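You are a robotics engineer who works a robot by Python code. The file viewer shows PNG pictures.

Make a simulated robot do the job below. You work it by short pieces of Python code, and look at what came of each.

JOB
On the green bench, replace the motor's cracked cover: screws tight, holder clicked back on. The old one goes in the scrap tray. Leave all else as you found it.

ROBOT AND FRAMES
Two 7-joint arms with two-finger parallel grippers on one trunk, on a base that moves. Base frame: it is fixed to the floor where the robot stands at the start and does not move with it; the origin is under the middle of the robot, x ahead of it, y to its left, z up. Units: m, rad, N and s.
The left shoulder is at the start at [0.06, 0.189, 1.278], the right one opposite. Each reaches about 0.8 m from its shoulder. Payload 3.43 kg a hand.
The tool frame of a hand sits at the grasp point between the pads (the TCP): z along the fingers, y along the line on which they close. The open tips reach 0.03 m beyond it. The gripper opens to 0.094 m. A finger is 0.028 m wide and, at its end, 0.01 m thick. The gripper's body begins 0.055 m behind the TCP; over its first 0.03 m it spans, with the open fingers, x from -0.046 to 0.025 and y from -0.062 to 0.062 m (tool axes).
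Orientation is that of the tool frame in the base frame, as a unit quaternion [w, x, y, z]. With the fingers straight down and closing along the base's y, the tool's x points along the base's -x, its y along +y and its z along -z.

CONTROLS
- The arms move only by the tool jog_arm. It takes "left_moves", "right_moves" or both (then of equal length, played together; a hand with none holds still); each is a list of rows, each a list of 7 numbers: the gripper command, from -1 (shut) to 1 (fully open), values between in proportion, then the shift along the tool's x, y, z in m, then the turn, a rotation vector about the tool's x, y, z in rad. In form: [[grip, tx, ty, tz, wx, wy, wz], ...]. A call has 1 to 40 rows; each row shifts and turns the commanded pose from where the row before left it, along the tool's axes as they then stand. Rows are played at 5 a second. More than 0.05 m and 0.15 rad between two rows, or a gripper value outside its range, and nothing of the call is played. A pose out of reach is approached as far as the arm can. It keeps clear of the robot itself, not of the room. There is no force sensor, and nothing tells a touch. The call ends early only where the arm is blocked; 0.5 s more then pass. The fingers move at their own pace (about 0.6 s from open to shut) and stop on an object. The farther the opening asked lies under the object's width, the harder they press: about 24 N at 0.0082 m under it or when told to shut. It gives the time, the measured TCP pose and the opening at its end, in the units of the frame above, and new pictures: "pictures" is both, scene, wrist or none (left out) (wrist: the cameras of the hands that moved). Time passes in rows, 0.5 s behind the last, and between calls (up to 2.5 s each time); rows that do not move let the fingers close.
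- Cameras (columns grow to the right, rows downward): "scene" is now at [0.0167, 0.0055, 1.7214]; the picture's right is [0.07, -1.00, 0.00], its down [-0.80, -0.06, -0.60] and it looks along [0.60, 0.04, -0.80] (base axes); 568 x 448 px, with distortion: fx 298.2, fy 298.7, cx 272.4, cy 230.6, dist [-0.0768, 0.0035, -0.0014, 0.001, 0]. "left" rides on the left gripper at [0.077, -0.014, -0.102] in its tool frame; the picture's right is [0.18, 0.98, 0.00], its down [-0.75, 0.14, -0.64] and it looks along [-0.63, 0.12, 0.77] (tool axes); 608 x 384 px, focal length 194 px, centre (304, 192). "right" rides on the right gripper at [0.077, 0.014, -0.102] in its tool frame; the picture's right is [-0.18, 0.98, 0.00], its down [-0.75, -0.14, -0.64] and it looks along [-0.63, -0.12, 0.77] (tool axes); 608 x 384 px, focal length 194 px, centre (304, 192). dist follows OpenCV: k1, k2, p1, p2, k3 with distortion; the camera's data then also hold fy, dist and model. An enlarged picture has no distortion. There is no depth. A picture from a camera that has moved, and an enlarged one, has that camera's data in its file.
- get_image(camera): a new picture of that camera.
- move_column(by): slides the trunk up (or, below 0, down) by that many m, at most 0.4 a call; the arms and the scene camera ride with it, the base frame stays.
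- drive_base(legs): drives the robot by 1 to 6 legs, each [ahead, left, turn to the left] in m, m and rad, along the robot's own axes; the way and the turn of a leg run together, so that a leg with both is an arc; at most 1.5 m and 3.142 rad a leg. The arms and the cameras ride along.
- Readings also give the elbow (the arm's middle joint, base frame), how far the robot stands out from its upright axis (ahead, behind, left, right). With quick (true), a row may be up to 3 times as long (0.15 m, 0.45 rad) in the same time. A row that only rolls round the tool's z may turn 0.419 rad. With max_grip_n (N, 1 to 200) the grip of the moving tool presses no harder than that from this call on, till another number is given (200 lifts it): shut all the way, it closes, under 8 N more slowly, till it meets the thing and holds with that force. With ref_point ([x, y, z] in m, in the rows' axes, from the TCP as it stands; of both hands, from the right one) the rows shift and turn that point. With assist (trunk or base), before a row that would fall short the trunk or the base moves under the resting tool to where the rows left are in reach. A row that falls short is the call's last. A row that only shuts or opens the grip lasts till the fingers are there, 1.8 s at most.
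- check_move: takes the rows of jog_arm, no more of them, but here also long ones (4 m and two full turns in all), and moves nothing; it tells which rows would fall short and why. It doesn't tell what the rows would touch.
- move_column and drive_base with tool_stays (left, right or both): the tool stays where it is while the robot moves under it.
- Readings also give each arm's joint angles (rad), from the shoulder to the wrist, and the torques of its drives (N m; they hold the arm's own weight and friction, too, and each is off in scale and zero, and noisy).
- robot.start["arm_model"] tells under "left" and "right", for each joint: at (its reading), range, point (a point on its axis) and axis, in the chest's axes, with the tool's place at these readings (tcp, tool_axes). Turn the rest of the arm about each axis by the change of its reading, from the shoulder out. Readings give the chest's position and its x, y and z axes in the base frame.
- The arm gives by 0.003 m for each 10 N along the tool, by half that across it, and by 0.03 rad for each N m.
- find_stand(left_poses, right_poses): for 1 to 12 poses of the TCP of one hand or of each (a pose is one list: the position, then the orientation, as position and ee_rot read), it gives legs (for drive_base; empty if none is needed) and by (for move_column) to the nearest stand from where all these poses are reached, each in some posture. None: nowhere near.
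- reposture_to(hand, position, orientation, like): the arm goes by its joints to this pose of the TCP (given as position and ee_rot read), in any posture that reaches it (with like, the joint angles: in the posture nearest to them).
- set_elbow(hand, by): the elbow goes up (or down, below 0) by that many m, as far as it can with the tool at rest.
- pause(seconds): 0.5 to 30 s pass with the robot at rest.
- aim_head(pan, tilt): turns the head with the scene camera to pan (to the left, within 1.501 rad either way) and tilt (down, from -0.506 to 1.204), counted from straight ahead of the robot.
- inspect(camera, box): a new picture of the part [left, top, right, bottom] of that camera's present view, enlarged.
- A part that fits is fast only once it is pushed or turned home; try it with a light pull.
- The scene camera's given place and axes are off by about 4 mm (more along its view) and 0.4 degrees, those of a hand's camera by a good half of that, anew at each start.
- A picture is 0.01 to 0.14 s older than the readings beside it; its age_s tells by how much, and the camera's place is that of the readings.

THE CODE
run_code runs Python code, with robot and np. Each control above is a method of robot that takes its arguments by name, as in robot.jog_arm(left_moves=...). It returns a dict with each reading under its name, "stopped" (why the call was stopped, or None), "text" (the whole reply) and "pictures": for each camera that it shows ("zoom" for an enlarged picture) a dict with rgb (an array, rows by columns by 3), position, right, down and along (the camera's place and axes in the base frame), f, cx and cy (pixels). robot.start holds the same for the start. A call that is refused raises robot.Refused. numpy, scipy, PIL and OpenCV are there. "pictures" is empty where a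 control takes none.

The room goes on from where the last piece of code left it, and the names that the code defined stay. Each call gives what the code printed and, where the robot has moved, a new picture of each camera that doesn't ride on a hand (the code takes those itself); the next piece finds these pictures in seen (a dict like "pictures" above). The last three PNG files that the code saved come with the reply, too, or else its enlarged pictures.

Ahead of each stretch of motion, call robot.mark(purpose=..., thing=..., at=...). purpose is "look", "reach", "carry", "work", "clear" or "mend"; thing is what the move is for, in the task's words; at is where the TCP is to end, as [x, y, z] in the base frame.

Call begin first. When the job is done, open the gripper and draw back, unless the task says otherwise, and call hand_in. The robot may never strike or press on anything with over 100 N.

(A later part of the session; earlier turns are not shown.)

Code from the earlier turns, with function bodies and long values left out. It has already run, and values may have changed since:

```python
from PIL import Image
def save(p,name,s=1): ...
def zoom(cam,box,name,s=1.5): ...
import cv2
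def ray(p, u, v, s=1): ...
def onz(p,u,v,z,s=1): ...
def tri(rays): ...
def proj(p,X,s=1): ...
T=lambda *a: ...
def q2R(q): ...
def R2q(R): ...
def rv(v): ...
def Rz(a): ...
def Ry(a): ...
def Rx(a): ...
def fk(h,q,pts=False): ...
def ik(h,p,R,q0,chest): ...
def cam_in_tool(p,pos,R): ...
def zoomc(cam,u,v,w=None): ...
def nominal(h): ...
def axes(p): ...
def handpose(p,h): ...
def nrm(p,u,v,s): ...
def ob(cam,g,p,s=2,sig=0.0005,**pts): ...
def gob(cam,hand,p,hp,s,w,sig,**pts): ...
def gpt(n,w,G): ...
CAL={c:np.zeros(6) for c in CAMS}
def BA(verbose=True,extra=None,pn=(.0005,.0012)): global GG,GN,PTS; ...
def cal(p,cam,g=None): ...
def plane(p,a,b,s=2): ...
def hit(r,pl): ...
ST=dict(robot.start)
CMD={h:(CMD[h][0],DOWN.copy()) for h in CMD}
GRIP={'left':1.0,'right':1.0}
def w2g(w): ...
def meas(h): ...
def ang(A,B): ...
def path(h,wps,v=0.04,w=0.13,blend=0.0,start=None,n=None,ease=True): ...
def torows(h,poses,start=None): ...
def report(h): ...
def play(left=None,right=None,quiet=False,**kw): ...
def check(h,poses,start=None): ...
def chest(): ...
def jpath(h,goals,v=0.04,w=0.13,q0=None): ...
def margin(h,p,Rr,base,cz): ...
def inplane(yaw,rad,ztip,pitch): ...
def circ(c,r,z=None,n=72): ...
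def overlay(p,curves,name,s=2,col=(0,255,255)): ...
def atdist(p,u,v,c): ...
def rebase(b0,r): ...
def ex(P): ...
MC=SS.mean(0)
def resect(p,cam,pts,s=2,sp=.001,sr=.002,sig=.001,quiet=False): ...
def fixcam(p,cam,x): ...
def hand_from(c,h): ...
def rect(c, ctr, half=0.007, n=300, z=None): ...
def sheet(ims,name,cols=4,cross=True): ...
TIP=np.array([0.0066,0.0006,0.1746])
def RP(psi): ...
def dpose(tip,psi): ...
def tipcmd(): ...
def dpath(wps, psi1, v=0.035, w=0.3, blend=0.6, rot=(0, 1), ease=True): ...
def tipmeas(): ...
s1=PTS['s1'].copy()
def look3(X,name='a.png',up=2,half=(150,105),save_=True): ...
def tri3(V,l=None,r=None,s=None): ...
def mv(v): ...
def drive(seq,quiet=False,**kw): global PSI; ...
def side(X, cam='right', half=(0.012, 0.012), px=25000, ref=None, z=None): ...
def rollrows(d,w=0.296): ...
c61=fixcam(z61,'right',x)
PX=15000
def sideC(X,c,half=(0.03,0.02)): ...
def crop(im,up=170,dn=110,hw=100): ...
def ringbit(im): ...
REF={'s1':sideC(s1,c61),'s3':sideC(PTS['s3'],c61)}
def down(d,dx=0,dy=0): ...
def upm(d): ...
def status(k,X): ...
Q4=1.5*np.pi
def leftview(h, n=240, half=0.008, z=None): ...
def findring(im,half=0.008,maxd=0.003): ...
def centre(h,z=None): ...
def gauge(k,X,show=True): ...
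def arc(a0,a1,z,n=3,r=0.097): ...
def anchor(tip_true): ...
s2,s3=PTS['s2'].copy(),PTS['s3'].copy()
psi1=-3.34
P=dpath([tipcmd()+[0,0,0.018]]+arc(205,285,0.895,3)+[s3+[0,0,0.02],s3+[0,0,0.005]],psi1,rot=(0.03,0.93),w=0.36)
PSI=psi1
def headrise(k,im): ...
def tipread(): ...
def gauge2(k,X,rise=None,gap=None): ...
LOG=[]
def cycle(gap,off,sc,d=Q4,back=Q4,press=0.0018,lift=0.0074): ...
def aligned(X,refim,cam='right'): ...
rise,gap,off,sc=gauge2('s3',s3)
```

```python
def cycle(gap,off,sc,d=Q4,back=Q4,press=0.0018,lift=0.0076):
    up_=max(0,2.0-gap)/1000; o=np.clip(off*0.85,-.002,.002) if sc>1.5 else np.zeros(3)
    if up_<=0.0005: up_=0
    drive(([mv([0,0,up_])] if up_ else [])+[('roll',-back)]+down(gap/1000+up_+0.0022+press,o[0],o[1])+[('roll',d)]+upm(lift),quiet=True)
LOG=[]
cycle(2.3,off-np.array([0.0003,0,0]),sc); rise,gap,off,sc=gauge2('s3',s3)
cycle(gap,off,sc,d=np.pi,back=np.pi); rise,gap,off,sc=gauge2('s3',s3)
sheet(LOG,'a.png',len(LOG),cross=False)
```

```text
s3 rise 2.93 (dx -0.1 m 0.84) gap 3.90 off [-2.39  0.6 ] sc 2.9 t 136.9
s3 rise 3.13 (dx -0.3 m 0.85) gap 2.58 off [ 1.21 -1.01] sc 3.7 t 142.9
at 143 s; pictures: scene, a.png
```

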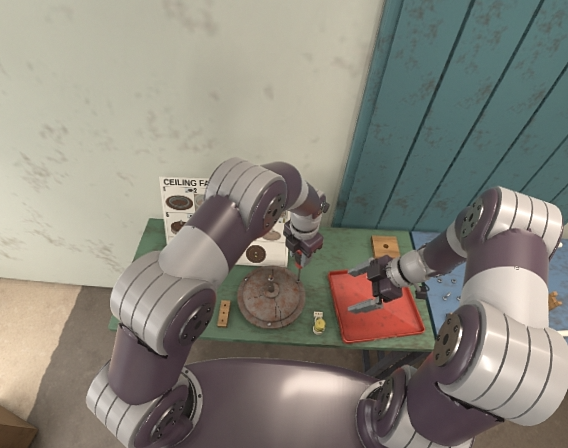

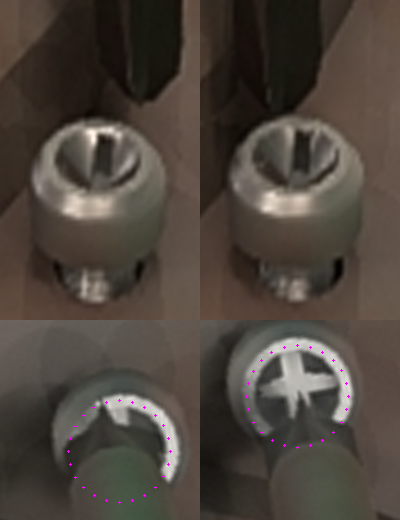

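```python
LOG=[]
cycle(gap,off*0.45,sc,d=4.1,back=Q4); rise,gap,off,sc=gauge2('s3',s3)
sheet(LOG,'a.png',len(LOG),cross=False); report('left')
```

```text
s3 rise 3.13 (dx -0.2 m 0.91) gap 3.35 off [-0.03 -0.44] sc 3.7 t 150.5
left pos [ 0.7248 -0.0975  1.0465] err mm [ 2.   0.6 -1.4] rot err mrad [-2.6 -3.  -6.7] w 0.0332 q [-0.513, 0.707, 0.466, 1.267, 0.0, 0.7, 2.232] tq [-0.27, -23.01, -7.98, -3.53, -0.09, 0.13, -0.07]
at 151 s; pictures: scene, a.png
```

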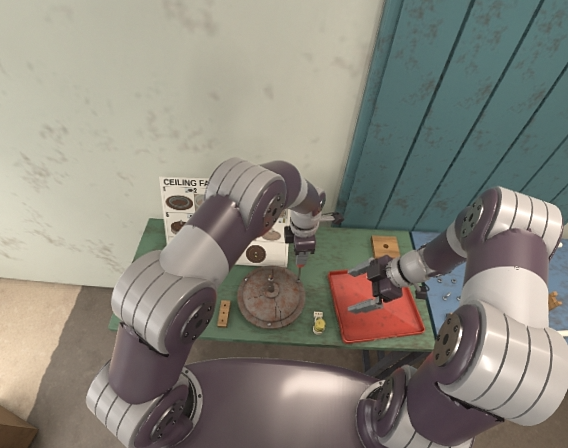

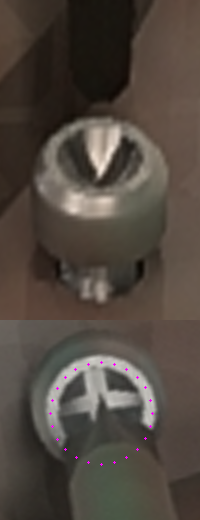

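```python
anchor(tipread()); psi1=-1.77
P=dpath([tipcmd()+[0,0.002,0.018],np.array([0.728,-0.06,0.905]),np.array([0.728,0.03,0.905]),s2+[0,-0.002,0.022],s2+[0,0,0.005]],psi1,rot=(0.05,0.93),w=0.33); print(len(P))
print(robot.check_move(left_moves=torows('left',P))['text'])
robot.mark(purpose='reach',thing='screw',at=list(P[-1][0]))
r=play(left=P,quick=True); PSI=psi1
LOG=[]; rise,gap,off,sc=gauge2('s2',s2,rise=0); V=look3(s2+[0,0,0.003])
```

```text
14
every row is in reach
left pos [0.7188 0.0575 1.0443] err mm [-0.9  0.7 -0.7] rot err mrad [-1.3  1.5 -6.2] w 0.0332 q [-0.178, 0.524, 0.583, 1.491, 0.003, 0.541, -1.6] tq [-0.27, -20.07, -7.24, -3.08, -0.19, 0.23, -0.06]
t 153.8 chest [0.2597, -0.0576, 1.286]
s2 rise 0.00 (dx 0.0 m 0.00) gap 4.35 off [ 1.62 -0.57] sc 3.6 t 153.8
at 154 s; pictures: scene, a.png
```

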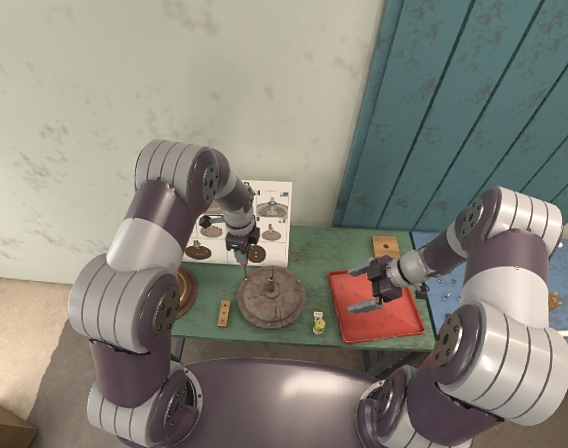

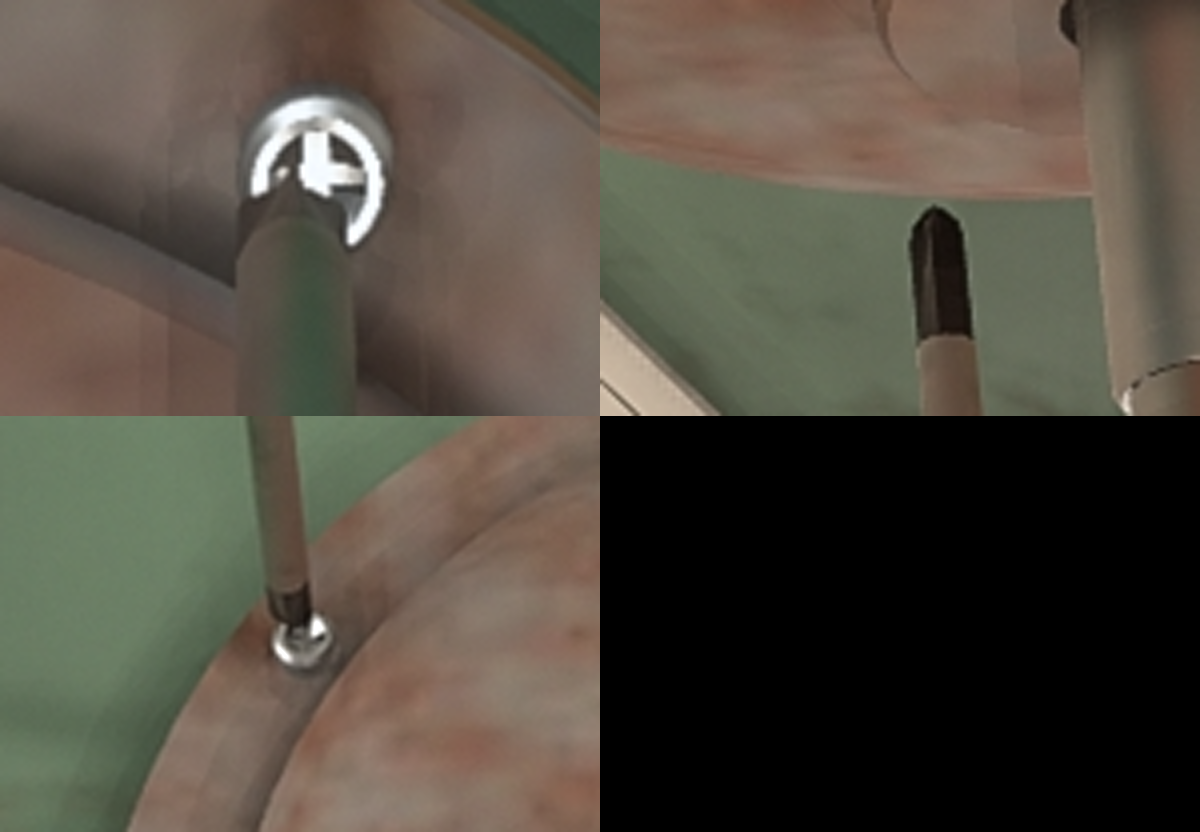

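```python
S2_tight=V['scene_full']
LOG=[]; robot.mark(purpose='work',thing='screw',at=list(CMD['left'][0]+[0,0,-0.007]))
drive(down(gap/1000+0.0022+0.002,off[0]*0.8,off[1]*0.8)+[('roll',4.45)]+upm(0.0078),quiet=True)
tot=4.45; rise,gap,off,sc=gauge2('s2',s2,rise=tot/2/np.pi*0.8)
for i in range(3):
    cycle(gap,off*0.45,sc,d=4.45,back=Q4); tot+=4.45; rise,gap,off,sc=gauge2('s2',s2,rise=tot/2/np.pi*0.8)
sheet(LOG,'a.png',len(LOG),cross=False); report('left')
```

```text
s2 rise 0.57 (dx 0.0 m 0.00) gap 3.87 off [1.47 0.64] sc 3.3 t 158.2
s2 rise 1.13 (dx 0.0 m 0.00) gap 3.14 off [0.34 0.54] sc 2.7 t 166.3
s2 rise 1.70 (dx 0.0 m 0.00) gap 2.32 off [-0.21 -0.1 ] sc 2.7 t 174.3
s2 rise 2.27 (dx 0.0 m 0.00) gap 4.50 off [0.32 0.42] sc 3.1 t 182.3
left pos [0.7212 0.0691 1.0469] err mm [-0.8 -0.5  1.2] rot err mrad [-0.5  2.8 -3.8] w 0.0332 q [-0.152, 0.529, 0.565, 1.499, 0.002, 0.548, 2.039] tq [-0.29, -18.87, -7.48, -3.39, -0.17, 0.2, -0.11]
at 182 s; pictures: scene, a.png
```

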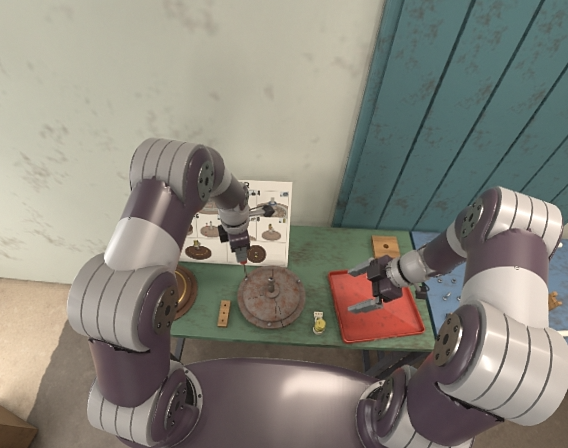

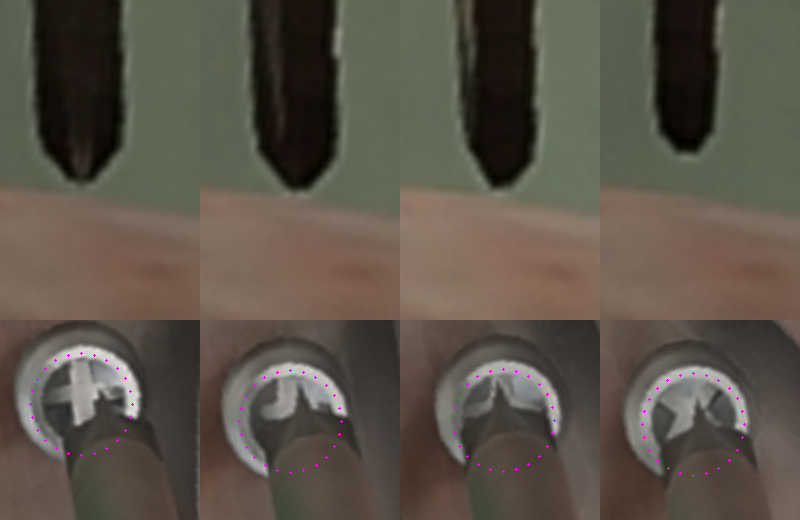

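```python
lv=leftview(0.004,n=480)
zsn=zoomc('scene',*proj(cal(seen['scene'],'scene'),[s2])[0])
Image.fromarray(np.hstack([lv,rect(cal(S2_tight,'scene'),s2,half=0.012,n=480),rect(cal(zsn,'scene'),s2,half=0.012,n=480)])).save('a.png'); print(PSI,np.degrees(PSI+0.199)%90)
```

```text
1.8928330588459317 29.853205717813054
at 182 s; pictures: a.png
```

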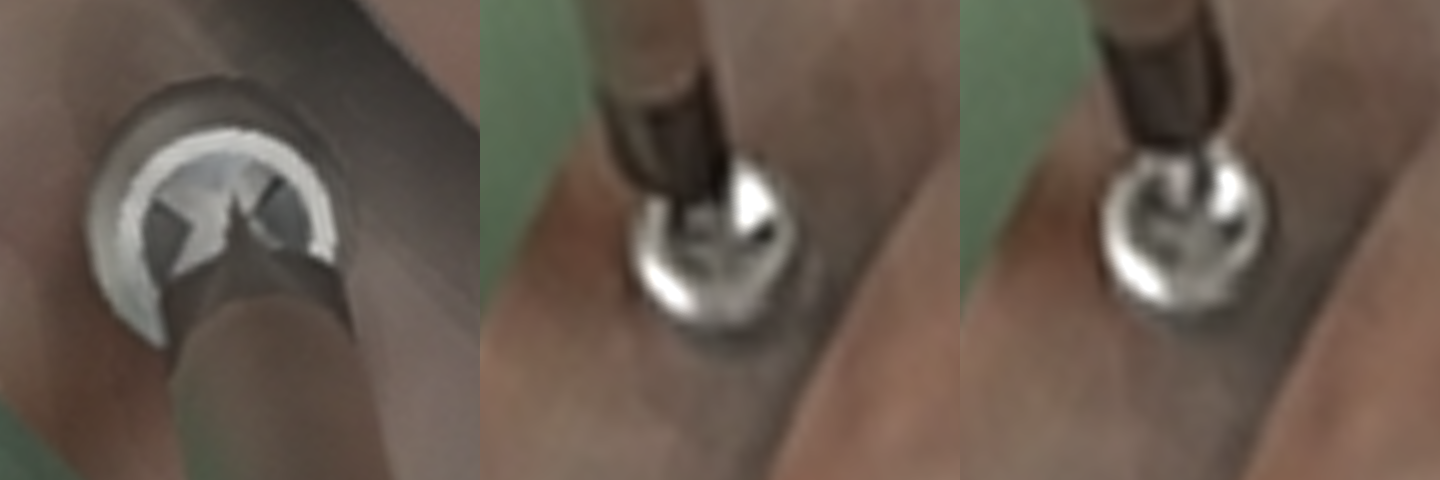

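```python
def scenerise(X,zref,znew,show=None):
    n=900;half=0.03
    A=rect(cal(zref,'scene'),X,half=half,n=n); B=rect(cal(znew,'scene'),X,half=half,n=n)
    g=lambda i:cv2.GaussianBlur(cv2.cvtColor(i,cv2.COLOR_RGB2GRAY).astype(np.float32),(0,0),3); hp=lambda i:(lambda a:a-cv2.GaussianBlur(a,(0,0),15))(g(i))
    m=np.ones((n,n),np.float32); m[:n//2+110,n//2-200:n//2+130]=0
    res=cv2.matchTemplate(hp(B),(hp(A)*m)[50:-50,50:-50],cv2.TM_CCORR); i,j=np.unravel_index(np.argmax(res),res.shape)
    B=cv2.warpAffine(B,np.float32([[1,0,j-50],[0,1,i-50]]),(n,n),flags=cv2.INTER_LINEAR+cv2.WARP_INVERSE_MAP)
    T0=g(A)[n//2+5:n//2+65,n//2-80:n//2+70]; mm=cv2.matchTemplate(g(B)[n//2-75:n//2+95,n//2-120:n//2+110],T0,cv2.TM_CCOEFF_NORMED); i,j=np.unravel_index(np.argmax(mm),mm.shape)
    sh=np.array([80-i,40-j])/15; d=np.array(X)-np.array(zref['position']); k=d[:2]/-d[2]
    if show: sheet([A[300:600,300:600],B[300:600,300:600]],show,2)
    return (sh@k)/(k@k),sh,mm.max()
print(scenerise(s2,S2_tight,zsn,'a.png'))
```

```text
(np.float64(1.1806357947638486), array([0.6, 0.2]), np.float32(0.98223776))
at 182 s; pictures: a.png
```

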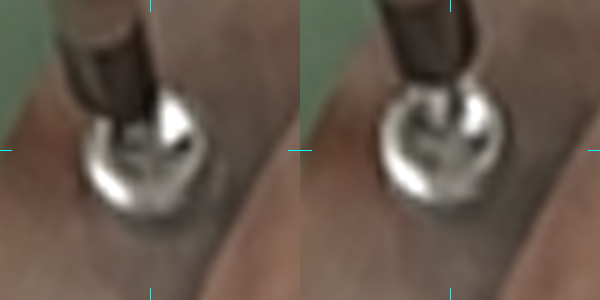

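```python
REF2=sideC(s2,c61)
def bitz(X,ref):
    im,_=aligned(X,ref); h,w=im.shape[:2]; g=im[:h//2+60,w//2-90:w//2+90].astype(float).mean(2); d=(g<45).astype(np.uint8)
    n,lab,st,ce=cv2.connectedComponentsWithStats(d); k=1+np.argmax(st[1:,4]); ys,xs=np.nonzero(lab==k); return (h//2-ys.max())/15+0.4,(xs[ys>ys.max()-75].mean()-90)/15,im
zt_,xt_,im=bitz(s2,REF2); print(zt_,xt_,(tipread()-s2)*1000); sheet([REF2[100:450,200:700],im[100:450,200:700]],'a.png',2)
```

```text
7.4 0.4247831474597272 [ 0.816  -0.7055  6.7647]
at 182 s; pictures: a.png
```

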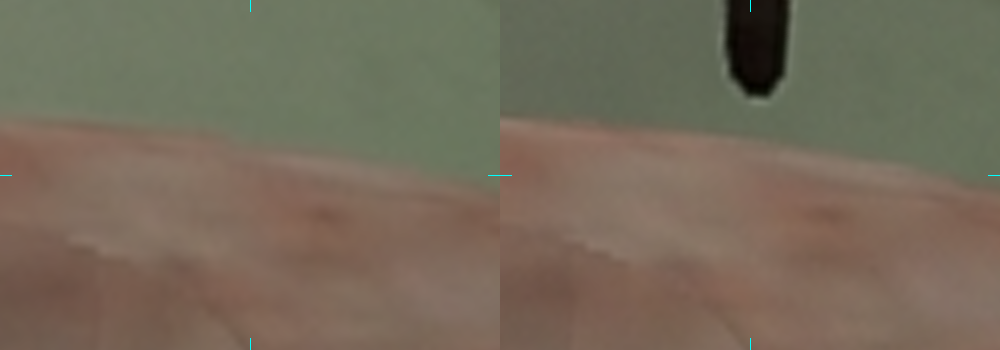

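```python
def gauge3(X=None):
    X=s2; f=robot.get_image(camera='scene')['pictures']['scene']; z=zoomc('scene',*proj(cal(f,'scene'),[X])[0]); rs,sh,mm=scenerise(X,S2_tight,z)
    zt_,xt_,im=bitz(X,REF2); zr=(tipread()[2]-X[2])*1000; gap=(2*zt_+zr)/3-rs
    off,lv,sc=centre(np.clip(gap,0,7)/1000)
    print('s2 rise %.2f (m %.2f) bit z %.1f / %.1f gap %.2f off'%(rs,mm,zt_,zr,gap),(off[:2]*1000).round(2),'sc %.1f'%sc,'t',ST['t'])
    LOG.append(np.vstack([crop(im,up=210,dn=30),lv[20:220,20:220]])); return rs,gap,off,sc
LOG=[]; rise,gap,off,sc=gauge3()
cycle(gap,off*0.45,sc,d=4.6,back=3.959,press=0.0022,lift=0.008); rise,gap,off,sc=gauge3()
sheet(LOG,'a.png',len(LOG),cross=False)
```

```text
s2 rise 1.18 (m 0.98) bit z 7.4 / 6.8 gap 6.01 off [0.06 0.76] sc 3.1 t 182.3
s2 rise 1.61 (m 0.98) bit z 4.9 / 3.8 gap 2.94 off [-0.83  0.62] sc 2.3 t 189.9
at 190 s; pictures: scene, a.png
```

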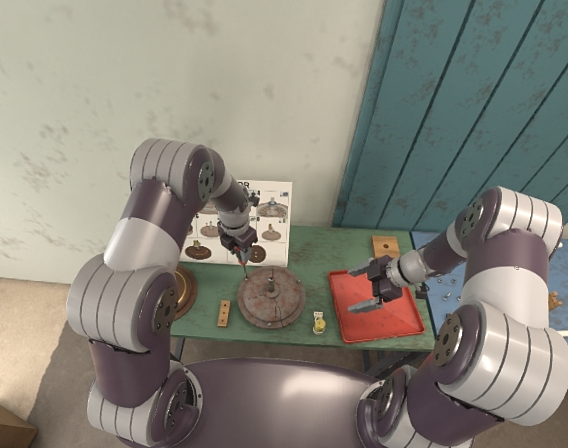

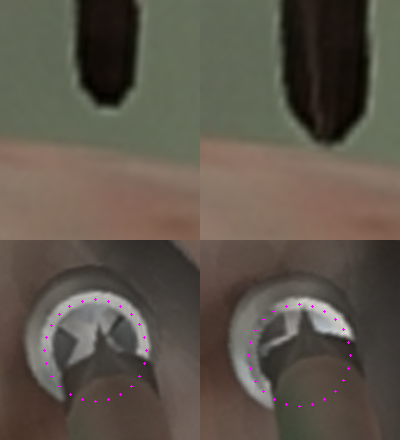

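```python
LOG=[]
for i in range(4):
    cycle(gap,off*0.45,sc,d=4.6,back=Q4,press=0.0022,lift=0.0085); r0=rise; rise,gap,off,sc=gauge3()
    if rise-r0<0.2: break
sheet(LOG,'a.png',len(LOG),cross=False); report('left')
```

```text
s2 rise 2.21 (m 0.98) bit z 6.7 / 5.2 gap 4.02 off [0.03 0.29] sc 2.8 t 197.9
s2 rise 2.69 (m 0.98) bit z 6.0 / 4.7 gap 2.87 off [ 0.85 -0.89] sc 3.0 t 206.0
s2 rise 3.42 (m 0.98) bit z 7.3 / 5.1 gap 3.13 off [ 0.14 -0.02] sc 2.8 t 213.9
s2 rise 2.06 (m 0.98) bit z 7.6 / 5.9 gap 4.96 off [-0.35  0.15] sc 2.9 t 221.8
left pos [0.7191 0.0698 1.0455] err mm [-1.8  0.4 -1.2] rot err mrad [-2.7 -0.7 -7.8] w 0.0332 q [-0.15, 0.525, 0.567, 1.51, 0.003, 0.538, 2.222] tq [-0.74, -18.38, -7.59, -3.6, -0.18, 0.23, -0.06]
at 222 s; pictures: scene, a.png
```

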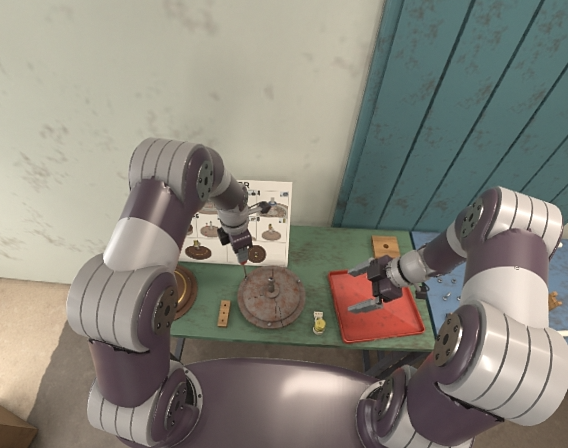

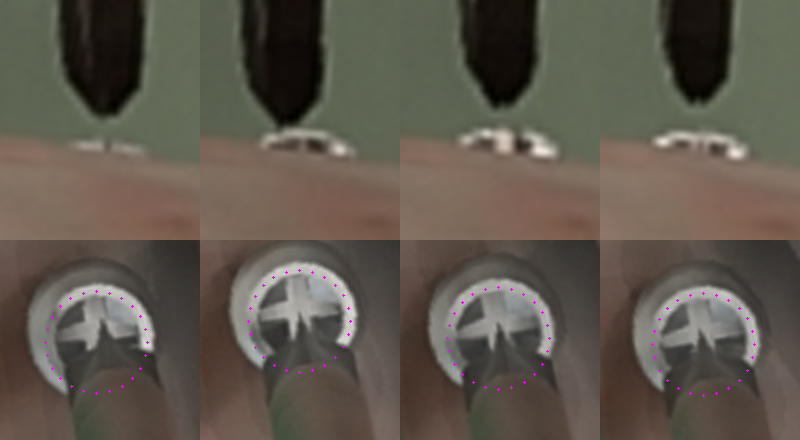

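```python
ZFL=0.8618; OFFX=0.0075
def spose(X,psi,ztip,w,offx=None):
    Q=RP(psi); ox=OFFX if offx is None else offx
    return (np.array([X[0],X[1],ztip+0.03])+Q[:,0]*ox,Q,w2g(w) if w>0 else -1.0)
def rmeas():
    f=robot.get_image(camera='right')['pictures']['right']; return (meas('right')[0]+handpose(f,'right')[0])/2
def psiof(X): return np.arctan2(X[1]-MC[1],X[0]-MC[0])-np.pi
ps3=psiof(s3)+2*np.pi; ps1=(psiof(s1)+np.pi)%(2*np.pi)-np.pi; ps2=psiof(s2); print(np.degrees([ps3,ps1,ps2]))
CMD['right']=(0.5*(CMD['right'][0]+rmeas()),CMD['right'][1]); anchor(tipread())
hov=spose(s3,ps3,ZFL+0.018,0.022); hi=spose(s3,ps3,ZFL+0.06,0.03)
PR=path('right',[(hi[0]+[-0.008,-0.012,0],hi[1],hi[2]),hov],blend=1.0,v=0.03,w=0.11)
psi1=3.1; PL=dpath([tipcmd()+[0,0.003,0.03],np.array([0.69,0.16,0.93]),np.array([0.62,0.31,0.935])],psi1,w=0.14,v=0.035)
print(len(PR),len(PL),robot.check_move(left_moves=torows('left',PL))['text'],robot.check_move(right_moves=torows('right',PR))['text'])
robot.mark(purpose='reach',thing='screw',at=list(hov[0]))
r=play(left=PL,right=[(CMD['right'][0],CMD['right'][1],1.0)]*2+PR); PSI=psi1
def camtool(z,h):
    t,A=nominal(h); C=CAL[h]; c=dict(z); c['position']=t+A@C[:3]; c['right'],c['down'],c['along']=(A@rv(C[3:])).T; return c
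def tview(zt,x0=-OFFX,half=0.015,n=450,z=None,h='right'):
    # the plane z=zt of the right hand's frame, seen from above: up = tool x, right = tool y
    if z is None:
        c=camtool(dict(f=193.9,cx=304,cy=192),h); z=zoomc(h,*proj(c,[[x0,0,zt]])[0])
    c=camtool(z,h); a=np.linspace(half,-half,n); X,Y=np.meshgrid(a,-a,indexing='ij')
    uv=proj(c,np.stack([x0+X.ravel(),Y.ravel(),np.full(n*n,zt)],1)).astype(np.float32)
    im=cv2.remap(z['rgb'],uv[:,0].reshape(n,n),uv[:,1].reshape(n,n),cv2.INTER_CUBIC); return im,z
def mark(im,rs=(3.4,),s=15):
    im=im.copy(); n=im.shape[0]
    for r_ in rs:
        for a in np.linspace(0,2*np.pi,24,endpoint=False): cv2.circle(im,(int(round(n/2+r_*s*np.cos(a))),int(round(n/2+r_*s*np.sin(a)))),1,(255,0,255),-1)
    return im
zR=rmeas()[2]; im,z=tview(zR-(s3[2]+0.00315)); print(zR); Image.fromarray(np.hstack([mark(im),cv2.resize(z['rgb'],(712,450))])).save('a.png')
```

```text
[ 120.2722    0.7019 -119.347 ]
11 10 every row is in reach every row is in reach
left pos [0.6179 0.3126 1.1092] err mm [ 4.5  1.7 -0.4] rot err mrad [ -2.   -2.  -10.4] w 0.0332 q [0.545, 0.211, 0.585, 1.763, 0.005, 0.581, 2.539] tq [-0.84, -14.57, -7.22, -3.51, -0.18, 0.21, -0.07]
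right pos [ 0.7267 -0.1123  0.91  ] err mm [-0.1 -0.7  0.2] rot err mrad [-5.2  3.  -0.3] w 0.0221 q [-0.318, 0.895, 0.674, 1.124, -0.005, 0.45, -1.777] tq [0.15, -15.53, -9.16, -3.15, -0.08, 0.07, 0.03]
t 225.8 chest [0.2597, -0.0564, 1.2802]
0.9095791022841291
at 226 s; pictures: scene, a.png
```

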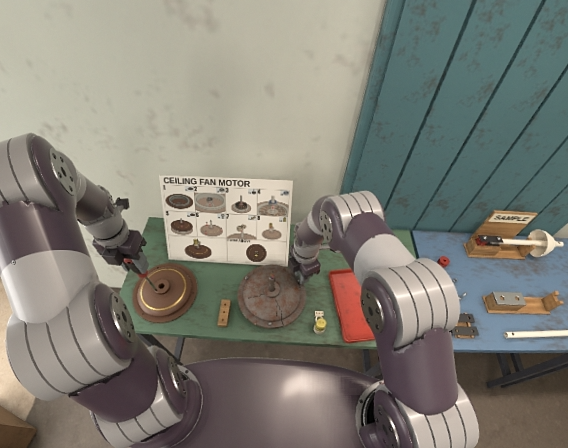

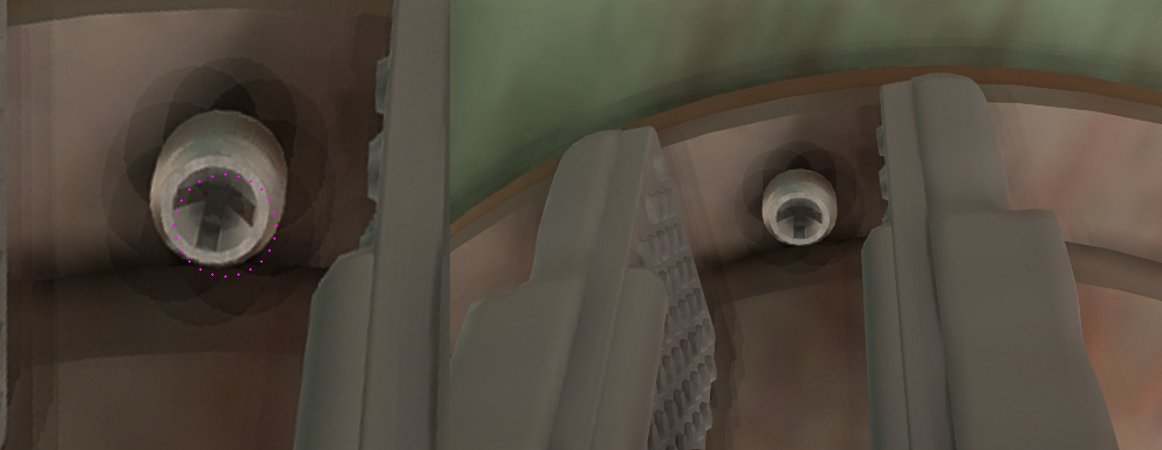

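```python
def rshift(dx,dy,z,ztrue):
    # shift by dx,dy in the tool frame, and go to true TCP height z
    p,Q=CMD['right']; return p+Q[:,0]*dx+Q[:,1]*dy+[0,0,z-ztrue],Q
def pick(dx,dy,ztip,zR,w=0.018,lift=0.018):
    p,Q=rshift(dx,dy,ztip+0.03,zR); d=CMD['right'][0][2]-p[2]; g=w2g(w)
    P=[(p+[0,0,d*0.55],Q,g),(p+[0,0,d*0.15],Q,g),(p,Q,g),(p,Q,g),(p,Q,-1.0)]
    return P,p,Q
P,p,Q=pick(0.0007,-0.0006,ZFL+0.0013,zR)
r=play(right=P)
im0,z=tview(0.03+0.0013-(s3[2]+0.00315-ZFL))
robot.mark(purpose='carry',thing='screw',at=[PTS['h2'][0],PTS['h2'][1],0.868])
r=play(right=[(p+[0,0,dz],Q,-1.0) for dz in (0.002,0.006,0.012,0.02)])
im1,z1_=tview(0.036); Image.fromarray(np.hstack([mark(im0),cv2.resize(z1_['rgb'],(712,450))])).save('a.png')
```

```text
right pos [ 0.7285 -0.1114  0.8933] err mm [ 0.8  0.5 -0. ] rot err mrad [-0.7  2.7 -0.3] w 0.0081 q [-0.314, 0.949, 0.668, 1.089, -0.002, 0.435, -1.782] tq [-0.63, -15.29, -9.23, -3.3, -0.01, 0.08, 0.0]
t 227.4 chest [0.2599, -0.0563, 1.2802]
right pos [ 0.7276 -0.1126  0.914 ] err mm [-0.1 -0.7  0.7] rot err mrad [-0.7  2.7 -0.3] w 0.0081 q [-0.312, 0.883, 0.675, 1.133, 0.0, 0.45, -1.785] tq [0.13, -15.09, -9.35, -3.22, -0.06, 0.13, -0.02]
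t 228.5 chest [0.2596, -0.0563, 1.2802]
at 229 s; pictures: scene, a.png
```

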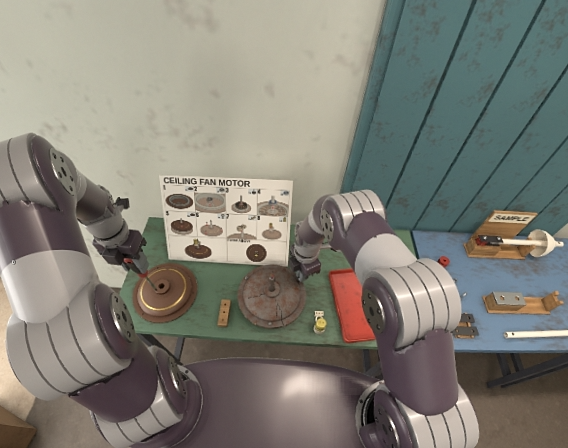

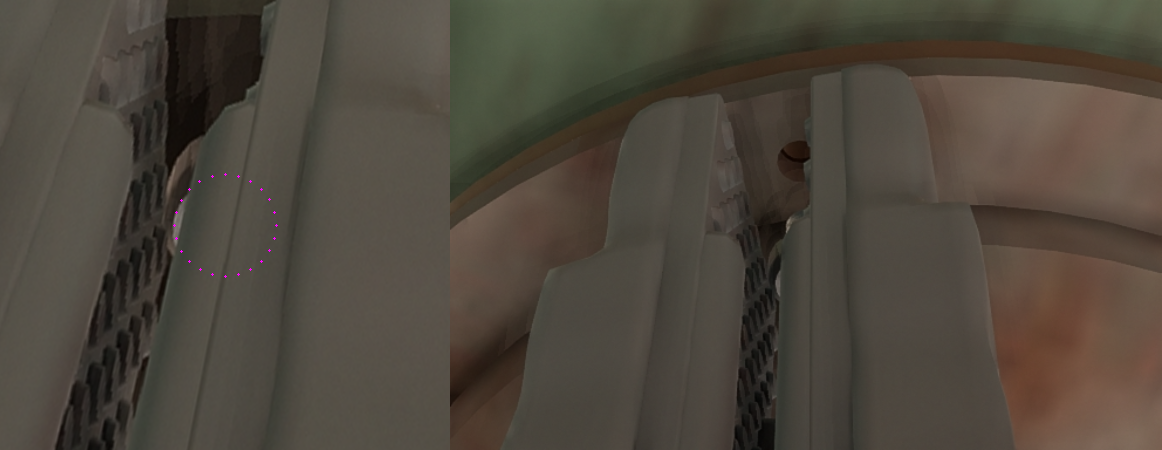

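```python
zR=rmeas()[2]; imA,_=tview(zR-ZFL); print(zR)
h1,h2,h3=PTS['h1'].copy(),PTS['h2'].copy(),PTS['h3'].copy(); ZBL=h2[2]
CMD['right']=(0.5*(CMD['right'][0]+rmeas()),CMD['right'][1])
OX=0.007
hov=spose(h2,np.radians(60),ZBL+0.0215,-1,OX)
P=path('right',[(CMD['right'][0]+[-0.01,0,0.02],RP(np.radians(117)),None),(np.array([0.62,-0.11,0.945]),RP(np.radians(100)),None),(np.array([0.565,-0.03,0.945]),RP(np.radians(85)),None),(np.array([0.585,0.09,0.935]),RP(np.radians(66)),None),(hov[0]+[0,0,0.018],hov[1],None),hov],blend=1.0,v=0.04)
for p,Q,g in P: print(p,round(np.linalg.norm((p-MC)[:2]),3),(Q.T@(np.array([MC[0],MC[1],0.97])-p)).round(3))
print(robot.check_move(right_moves=torows('right',P))['text'])
Image.fromarray(mark(imA,(2.75,))).save('a.png')
```

```text
0.9138137605579251
[ 0.7178 -0.1122  0.9272] 0.101 [-0.101 -0.004 -0.043]
[ 0.6852 -0.1115  0.9369] 0.091 [-0.088 -0.023 -0.033]
[ 0.6489 -0.11    0.9415] 0.092 [-0.079 -0.047 -0.028]
[ 0.618  -0.098   0.9442] 0.095 [-0.067 -0.067 -0.026]
[ 0.5943 -0.0727  0.945 ] 0.095 [-0.047 -0.082 -0.025]
[ 0.5764 -0.0416  0.9447] 0.1 [-0.025 -0.097 -0.025]
[ 0.5701 -0.0081  0.943 ] 0.105 [-0.002 -0.105 -0.027]
[0.5746 0.0276 0.9402] 0.111 [ 0.023 -0.108 -0.03 ]
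[0.581  0.0632 0.9366] 0.126 [ 0.048 -0.116 -0.033]
[0.5923 0.0935 0.9257] 0.141 [ 0.069 -0.123 -0.044]
[0.6067 0.1143 0.9045] 0.151 [ 0.084 -0.126 -0.065]
[0.6089 0.1168 0.889 ] 0.153 [ 0.087 -0.126 -0.081]
every row is in reach
at 229 s; pictures: scene, a.png
```

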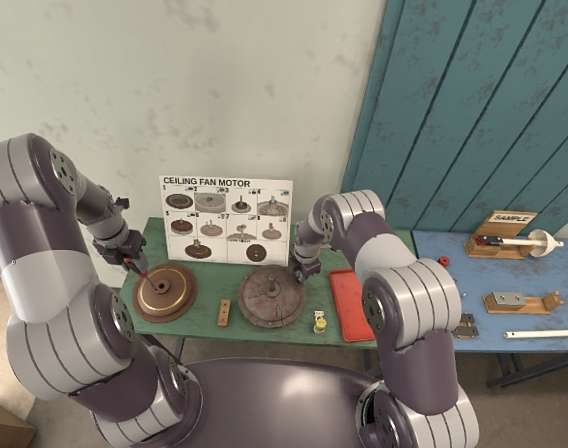

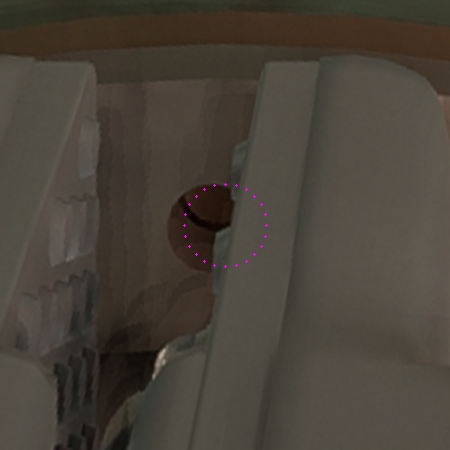

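```python
r=play(right=P)
zR=rmeas()[2]; imB,_=tview(zR-ZBL); print(zR)
X=h2+[0,0,0.012]
def zat(cam,X):
    f=robot.get_image(camera=cam)['pictures'][cam]; return zoomc(cam,*proj(cal(f,cam),[X])[0])
def cutout(z,cam,X,hx=75,hy=56,s=4):
    u=proj(cal(z,cam),[X])[0]; H,W=z['rgb'].shape[:2]; l=int(np.clip(u[0]-hx,0,W-2*hx)); t=int(np.clip(u[1]-hy,0,H-2*hy))
    c=dict(z); c['rgb']=z['rgb'][t:t+2*hy,l:l+2*hx]; c['cx']=z['cx']-l; c['cy']=z['cy']-t; return c,cv2.resize(c['rgb'],(2*hx*s,450),interpolation=cv2.INTER_CUBIC)
cl,il=cutout(zat('left',X),'left',X); cs,is_=cutout(zat('scene',X),'scene',X)
Image.fromarray(np.hstack([mark(imB,(2.75,)),il,is_])).save('a.png')
```

```text
right pos [0.6084 0.1168 0.8904] err mm [-0.5  0.   1.4] rot err mrad [1.5 5.5 0. ] w 0.0081 q [-0.892, 1.075, 0.564, 0.967, 0.01, 0.538, -0.161] tq [0.19, -17.06, -9.18, -3.04, -0.1, 0.01, -0.06]
t 231.4 chest [0.2577, -0.056, 1.2799]
0.8901331972255182
at 231 s; pictures: scene, a.png
```

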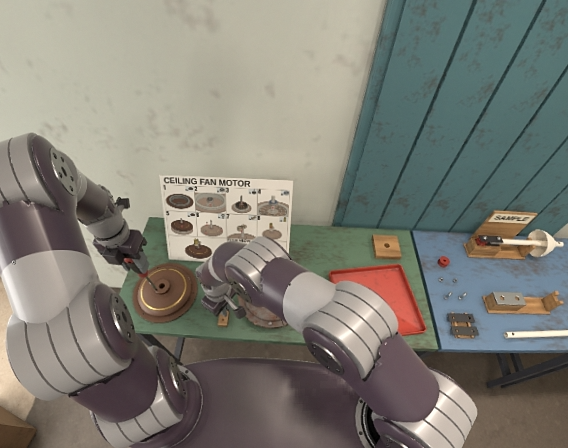

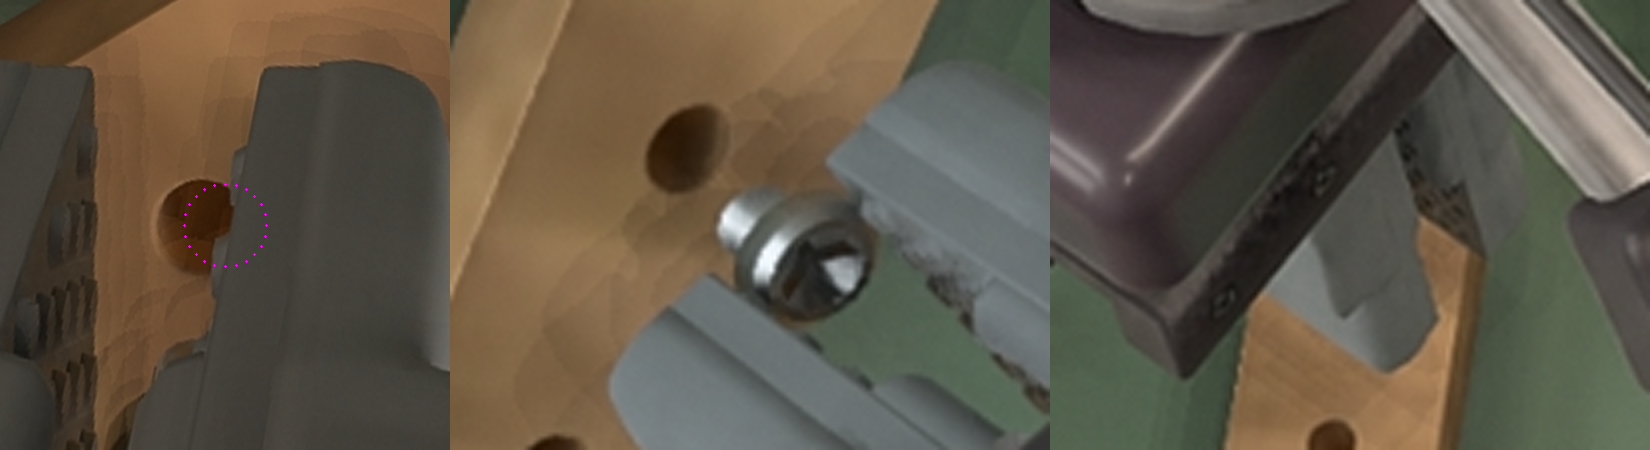

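```python
c=cal(cl,'left'); sy=450/112
ph=onz(c,687-450,148*4/sy,ZBL,4); pt=onz(c,815-450,272*4/sy,zR-0.03+0.0054,4); Q=CMD['right'][1]
print(ph-h2,Q.T@(ph-pt)*1000, ray(c,237,148,4)[1]@Q)
```

```text
[0.0023 0.0014 0.    ] [ 1.1448 -1.707  28.0655] [ 0.4937 -0.072   0.8666]
at 231 s; pictures: none, as the robot has not moved
```

```python
p,Q=rshift(0.0005,-0.00155,ZBL+0.03+0.0062+0.0003,0.8892)
r=play(right=[(p+[0,0,0.008],Q,-1.0),(p+[0,0,0.002],Q,-1.0),(p,Q,-1.0)])
X=h2+[0,0,0.004]; cl,il=cutout(zat('left',X),'left',X); zR=rmeas()[2]; imB,_=tview(zR-ZBL); print(zR)
Image.fromarray(np.hstack([mark(imB,(2.75,)),il])).save('a.png')
```

```text
right pos [0.6095 0.116  0.8731] err mm [-0.5  0.4 -0.6] rot err mrad [-0.3  4.5  0. ] w 0.0081 q [-0.888, 1.133, 0.552, 0.929, 0.002, 0.532, -0.159] tq [1.16, -16.87, -10.26, -4.24, -0.22, -0.24, 0.03]
t 232.4 chest [0.2575, -0.0559, 1.2799]
0.873242056934096
at 232 s; pictures: scene, a.png
```

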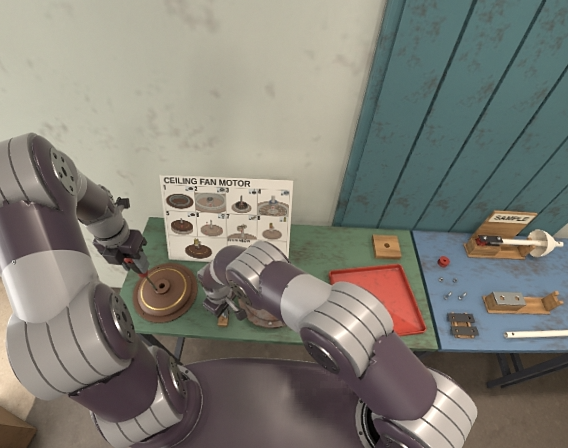

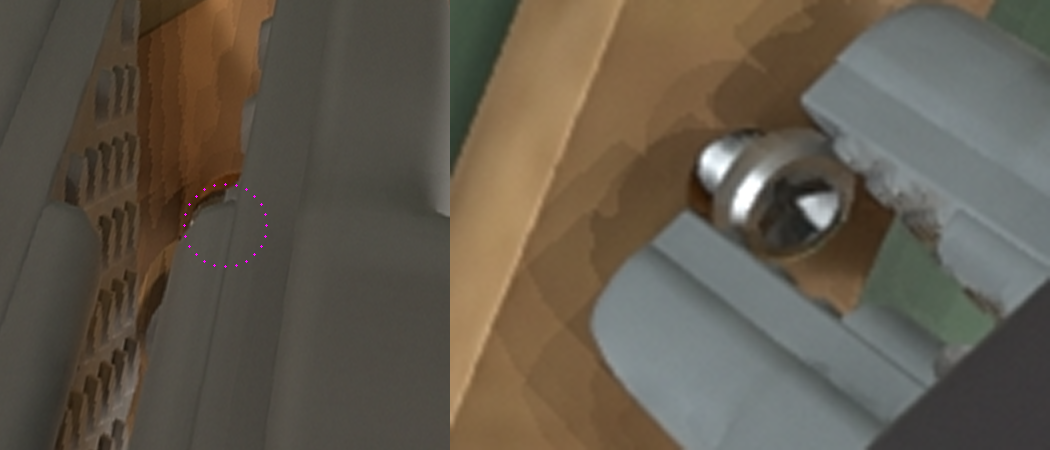

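```python
p=p+[0,0,-0.0052]
r=play(right=[(p+[0,0,0.0025],Q,-1.0),(p,Q,-1.0)])
X=h2+[0,0,0.004]; cl,il=cutout(zat('left',X),'left',X); print(rmeas()); Image.fromarray(il).save('a.png')
```

```text
right pos [0.6096 0.1161 0.8682] err mm [-0.4  0.5 -0.3] rot err mrad [-0.3  4.5  0. ] w 0.0081 q [-0.89, 1.154, 0.545, 0.913, 0.003, 0.534, -0.159] tq [1.05, -17.66, -10.23, -4.33, -0.28, -0.62, -0.02]
t 233.0 chest [0.2572, -0.0558, 1.2812]
[0.609  0.1163 0.8684]
at 233 s; pictures: scene, a.png
```

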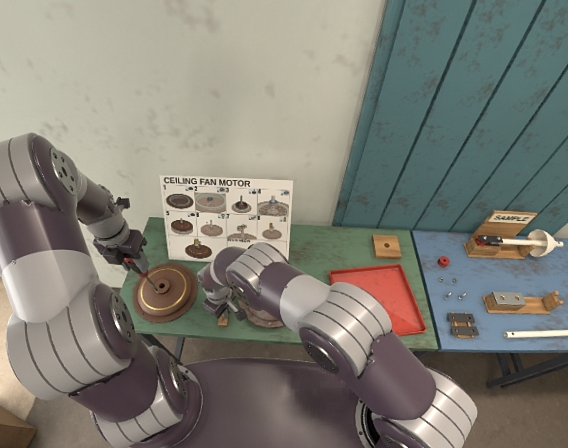

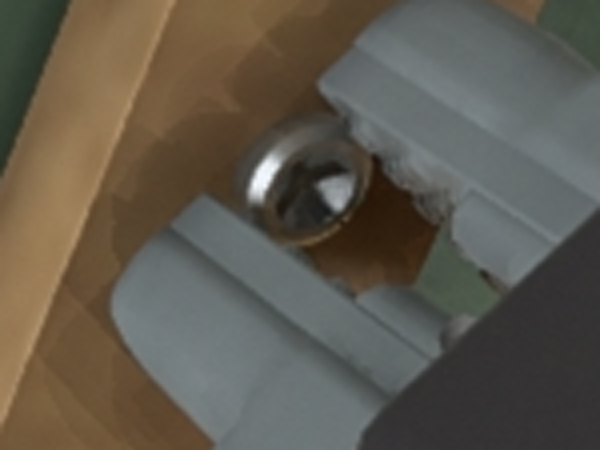

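```python
def release_to(wps,w=0.019,up=0.016,**kw):
    p,Q=CMD['right']; g=w2g(w); GRIP['right']=g
    return [(p,Q,g),(p+[0,0,0.005],Q,g),(p+[0,0,up],Q,g)]+path('right',wps,start=(p+[0,0,up],Q),**kw)
PLACED={'h2':(CMD['right'][0].copy(),CMD['right'][1].copy())}
hov=spose(s1,ps1,ZFL+0.018,0.022)
robot.mark(purpose='reach',thing='screw',at=list(hov[0]))
P=release_to([(np.array([0.595,0.10,0.925]),RP(np.radians(50)),w2g(.022)),(hov[0]+[0,0.012,0.02],RP(np.radians(6)),None),hov],blend=0.8,v=0.035)
print(robot.check_move(right_moves=torows('right',P))['text'])
r=play(right=P)
zR=rmeas()[2]; im,z=tview(zR-(s1[2]+0.00315)); print(zR); cl,il=cutout(zat('left',h2),'left',h2)
Image.fromarray(np.hstack([mark(im),il])).save('a.png')
```

```text
every row is in reach
right pos [ 0.5703 -0.0226  0.9093] err mm [ 1.1 -0.  -0.5] rot err mrad [2.  2.  5.7] w 0.0222 q [-0.719, 0.661, 0.873, 1.443, 0.024, 0.164, 0.679] tq [-0.08, -13.38, -7.43, -1.52, -0.12, 0.02, 0.04]
t 236.3 chest [0.2598, -0.0551, 1.2809]
0.9094273725202737
at 236 s; pictures: scene, a.png
```

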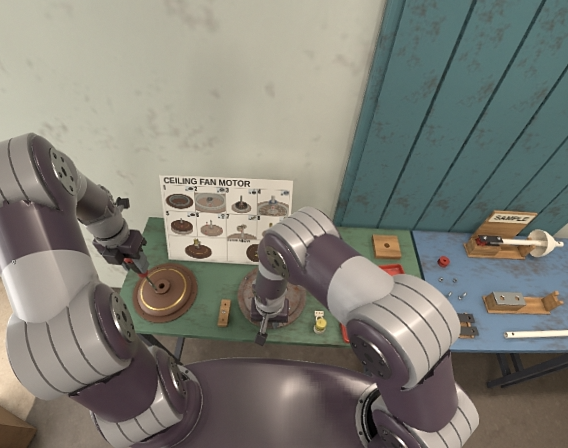

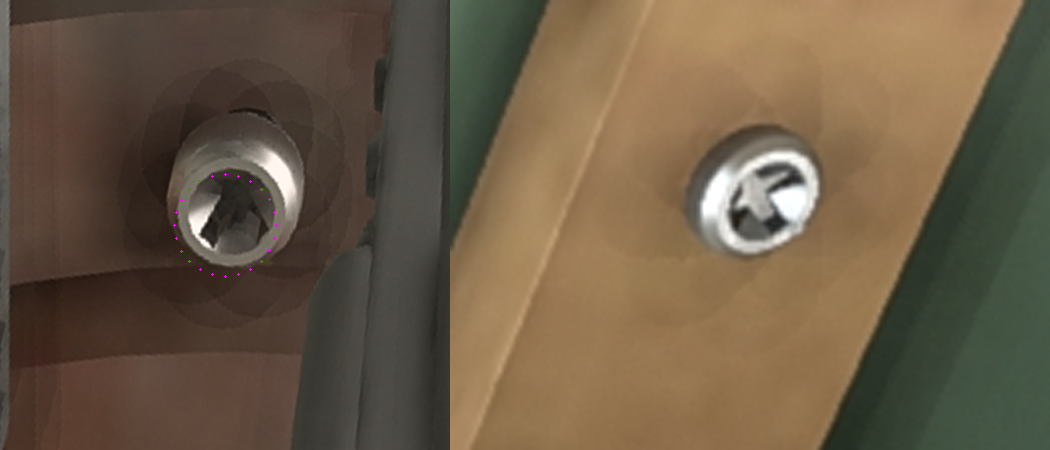

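```python
P,p,Q=pick(0.0008,0.0004,ZFL+0.0013,zR+0.0002)
r=play(right=P)
if 0.007<ST['right_width']<0.0095:
    hov=spose(h1,np.radians(-25),ZBL+0.0205,-1,0.0075)
    robot.mark(purpose='carry',thing='screw',at=list(hov[0]-[0,0,0.02]))
    P=[(p+[0,0,dz],Q,-1.0) for dz in (0.003,0.009,0.018)]
    P+=path('right',[(p+[0,0.01,0.03],Q,None),(hov[0]+[0,-0.012,0.022],RP(np.radians(-21)),None),hov],start=(P[-1][0],Q),blend=0.8,v=0.035)
    r=play(right=P)
    zR=rmeas()[2]; imB,_=tview(zR-ZBL); print(zR); X=h1+[0,0,0.01]; cl,il=cutout(zat('left',X),'left',X)
    Image.fromarray(np.hstack([mark(imB,(3.05,)),il])).save('a.png')
```

```text
right pos [ 0.5693 -0.023   0.8941] err mm [ 0.9 -0.8  0.8] rot err mrad [-2.   8.  -2.3] w 0.0081 q [-0.723, 0.717, 0.873, 1.403, 0.024, 0.15, 0.691] tq [0.21, -13.47, -7.23, -1.55, 0.01, 0.06, -0.04]
t 238.1 chest [0.2596, -0.0552, 1.2809]
right pos [0.5817 0.1259 0.888 ] err mm [1.1 0.1 0. ] rot err mrad [-0.7  6.3 -1.2] w 0.0081 q [-0.951, 1.051, 0.581, 1.009, 0.009, 0.503, 1.382] tq [0.37, -16.78, -9.04, -3.12, 0.01, 0.01, -0.03]
t 240.4 chest [0.2596, -0.0546, 1.2809]
0.8881800159287877
at 240 s; pictures: scene, a.png
```

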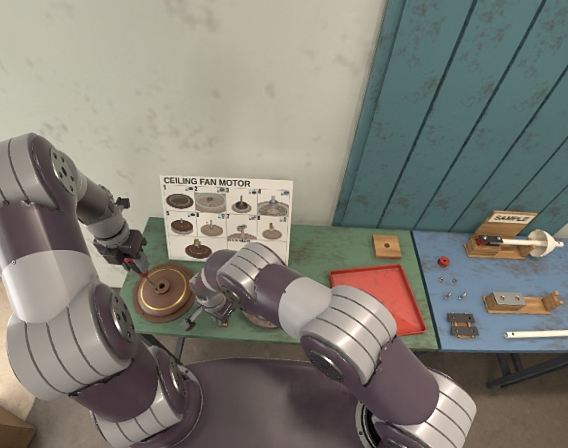

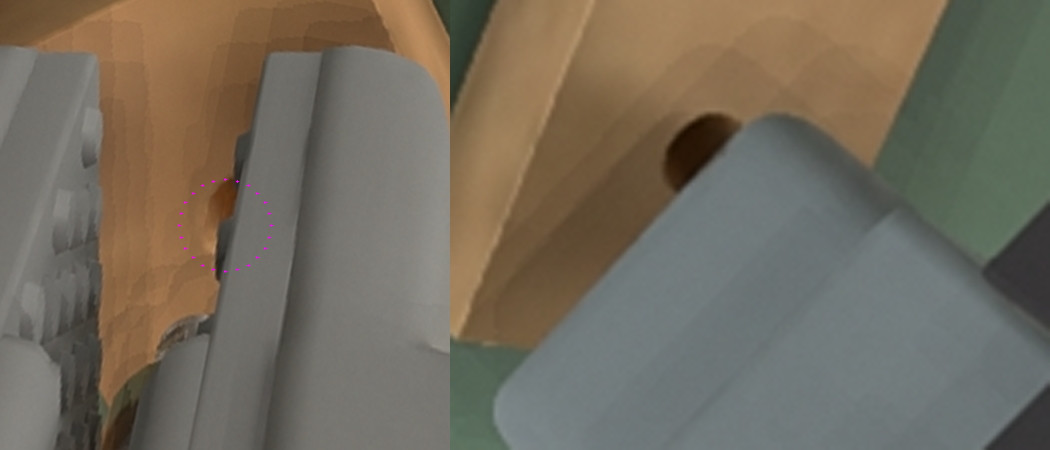

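```python
def enh(im,lo=2,hi=99.5):
    a=im.astype(float); l,h=np.percentile(a,[lo,hi]); return (np.clip((a-l)/(h-l),0,1)**0.8*255).astype(np.uint8)
def dots(im,cx,cy,r_,s=15,col=(255,0,255)):
    im=im.copy()
    for a in np.linspace(0,2*np.pi,32,endpoint=False): cv2.circle(im,(int(round(cx+r_*s*np.cos(a))),int(round(cy+r_*s*np.sin(a)))),1,col,-1)
    return im
imH,_=tview(0.0268,half=0.0075); imB2,_=tview(zR-ZBL,half=0.0075); im00,_=tview(0.026,half=0.0075,z=z1_)
Image.fromarray(np.hstack([dots(enh(imB2),225+48,225-6,3.05,30),dots(enh(imH),225,225,4.5,30),dots(enh(im00),225,225,4.5,30)])).save('a.png')
```

```text
at 240 s; pictures: a.png
```

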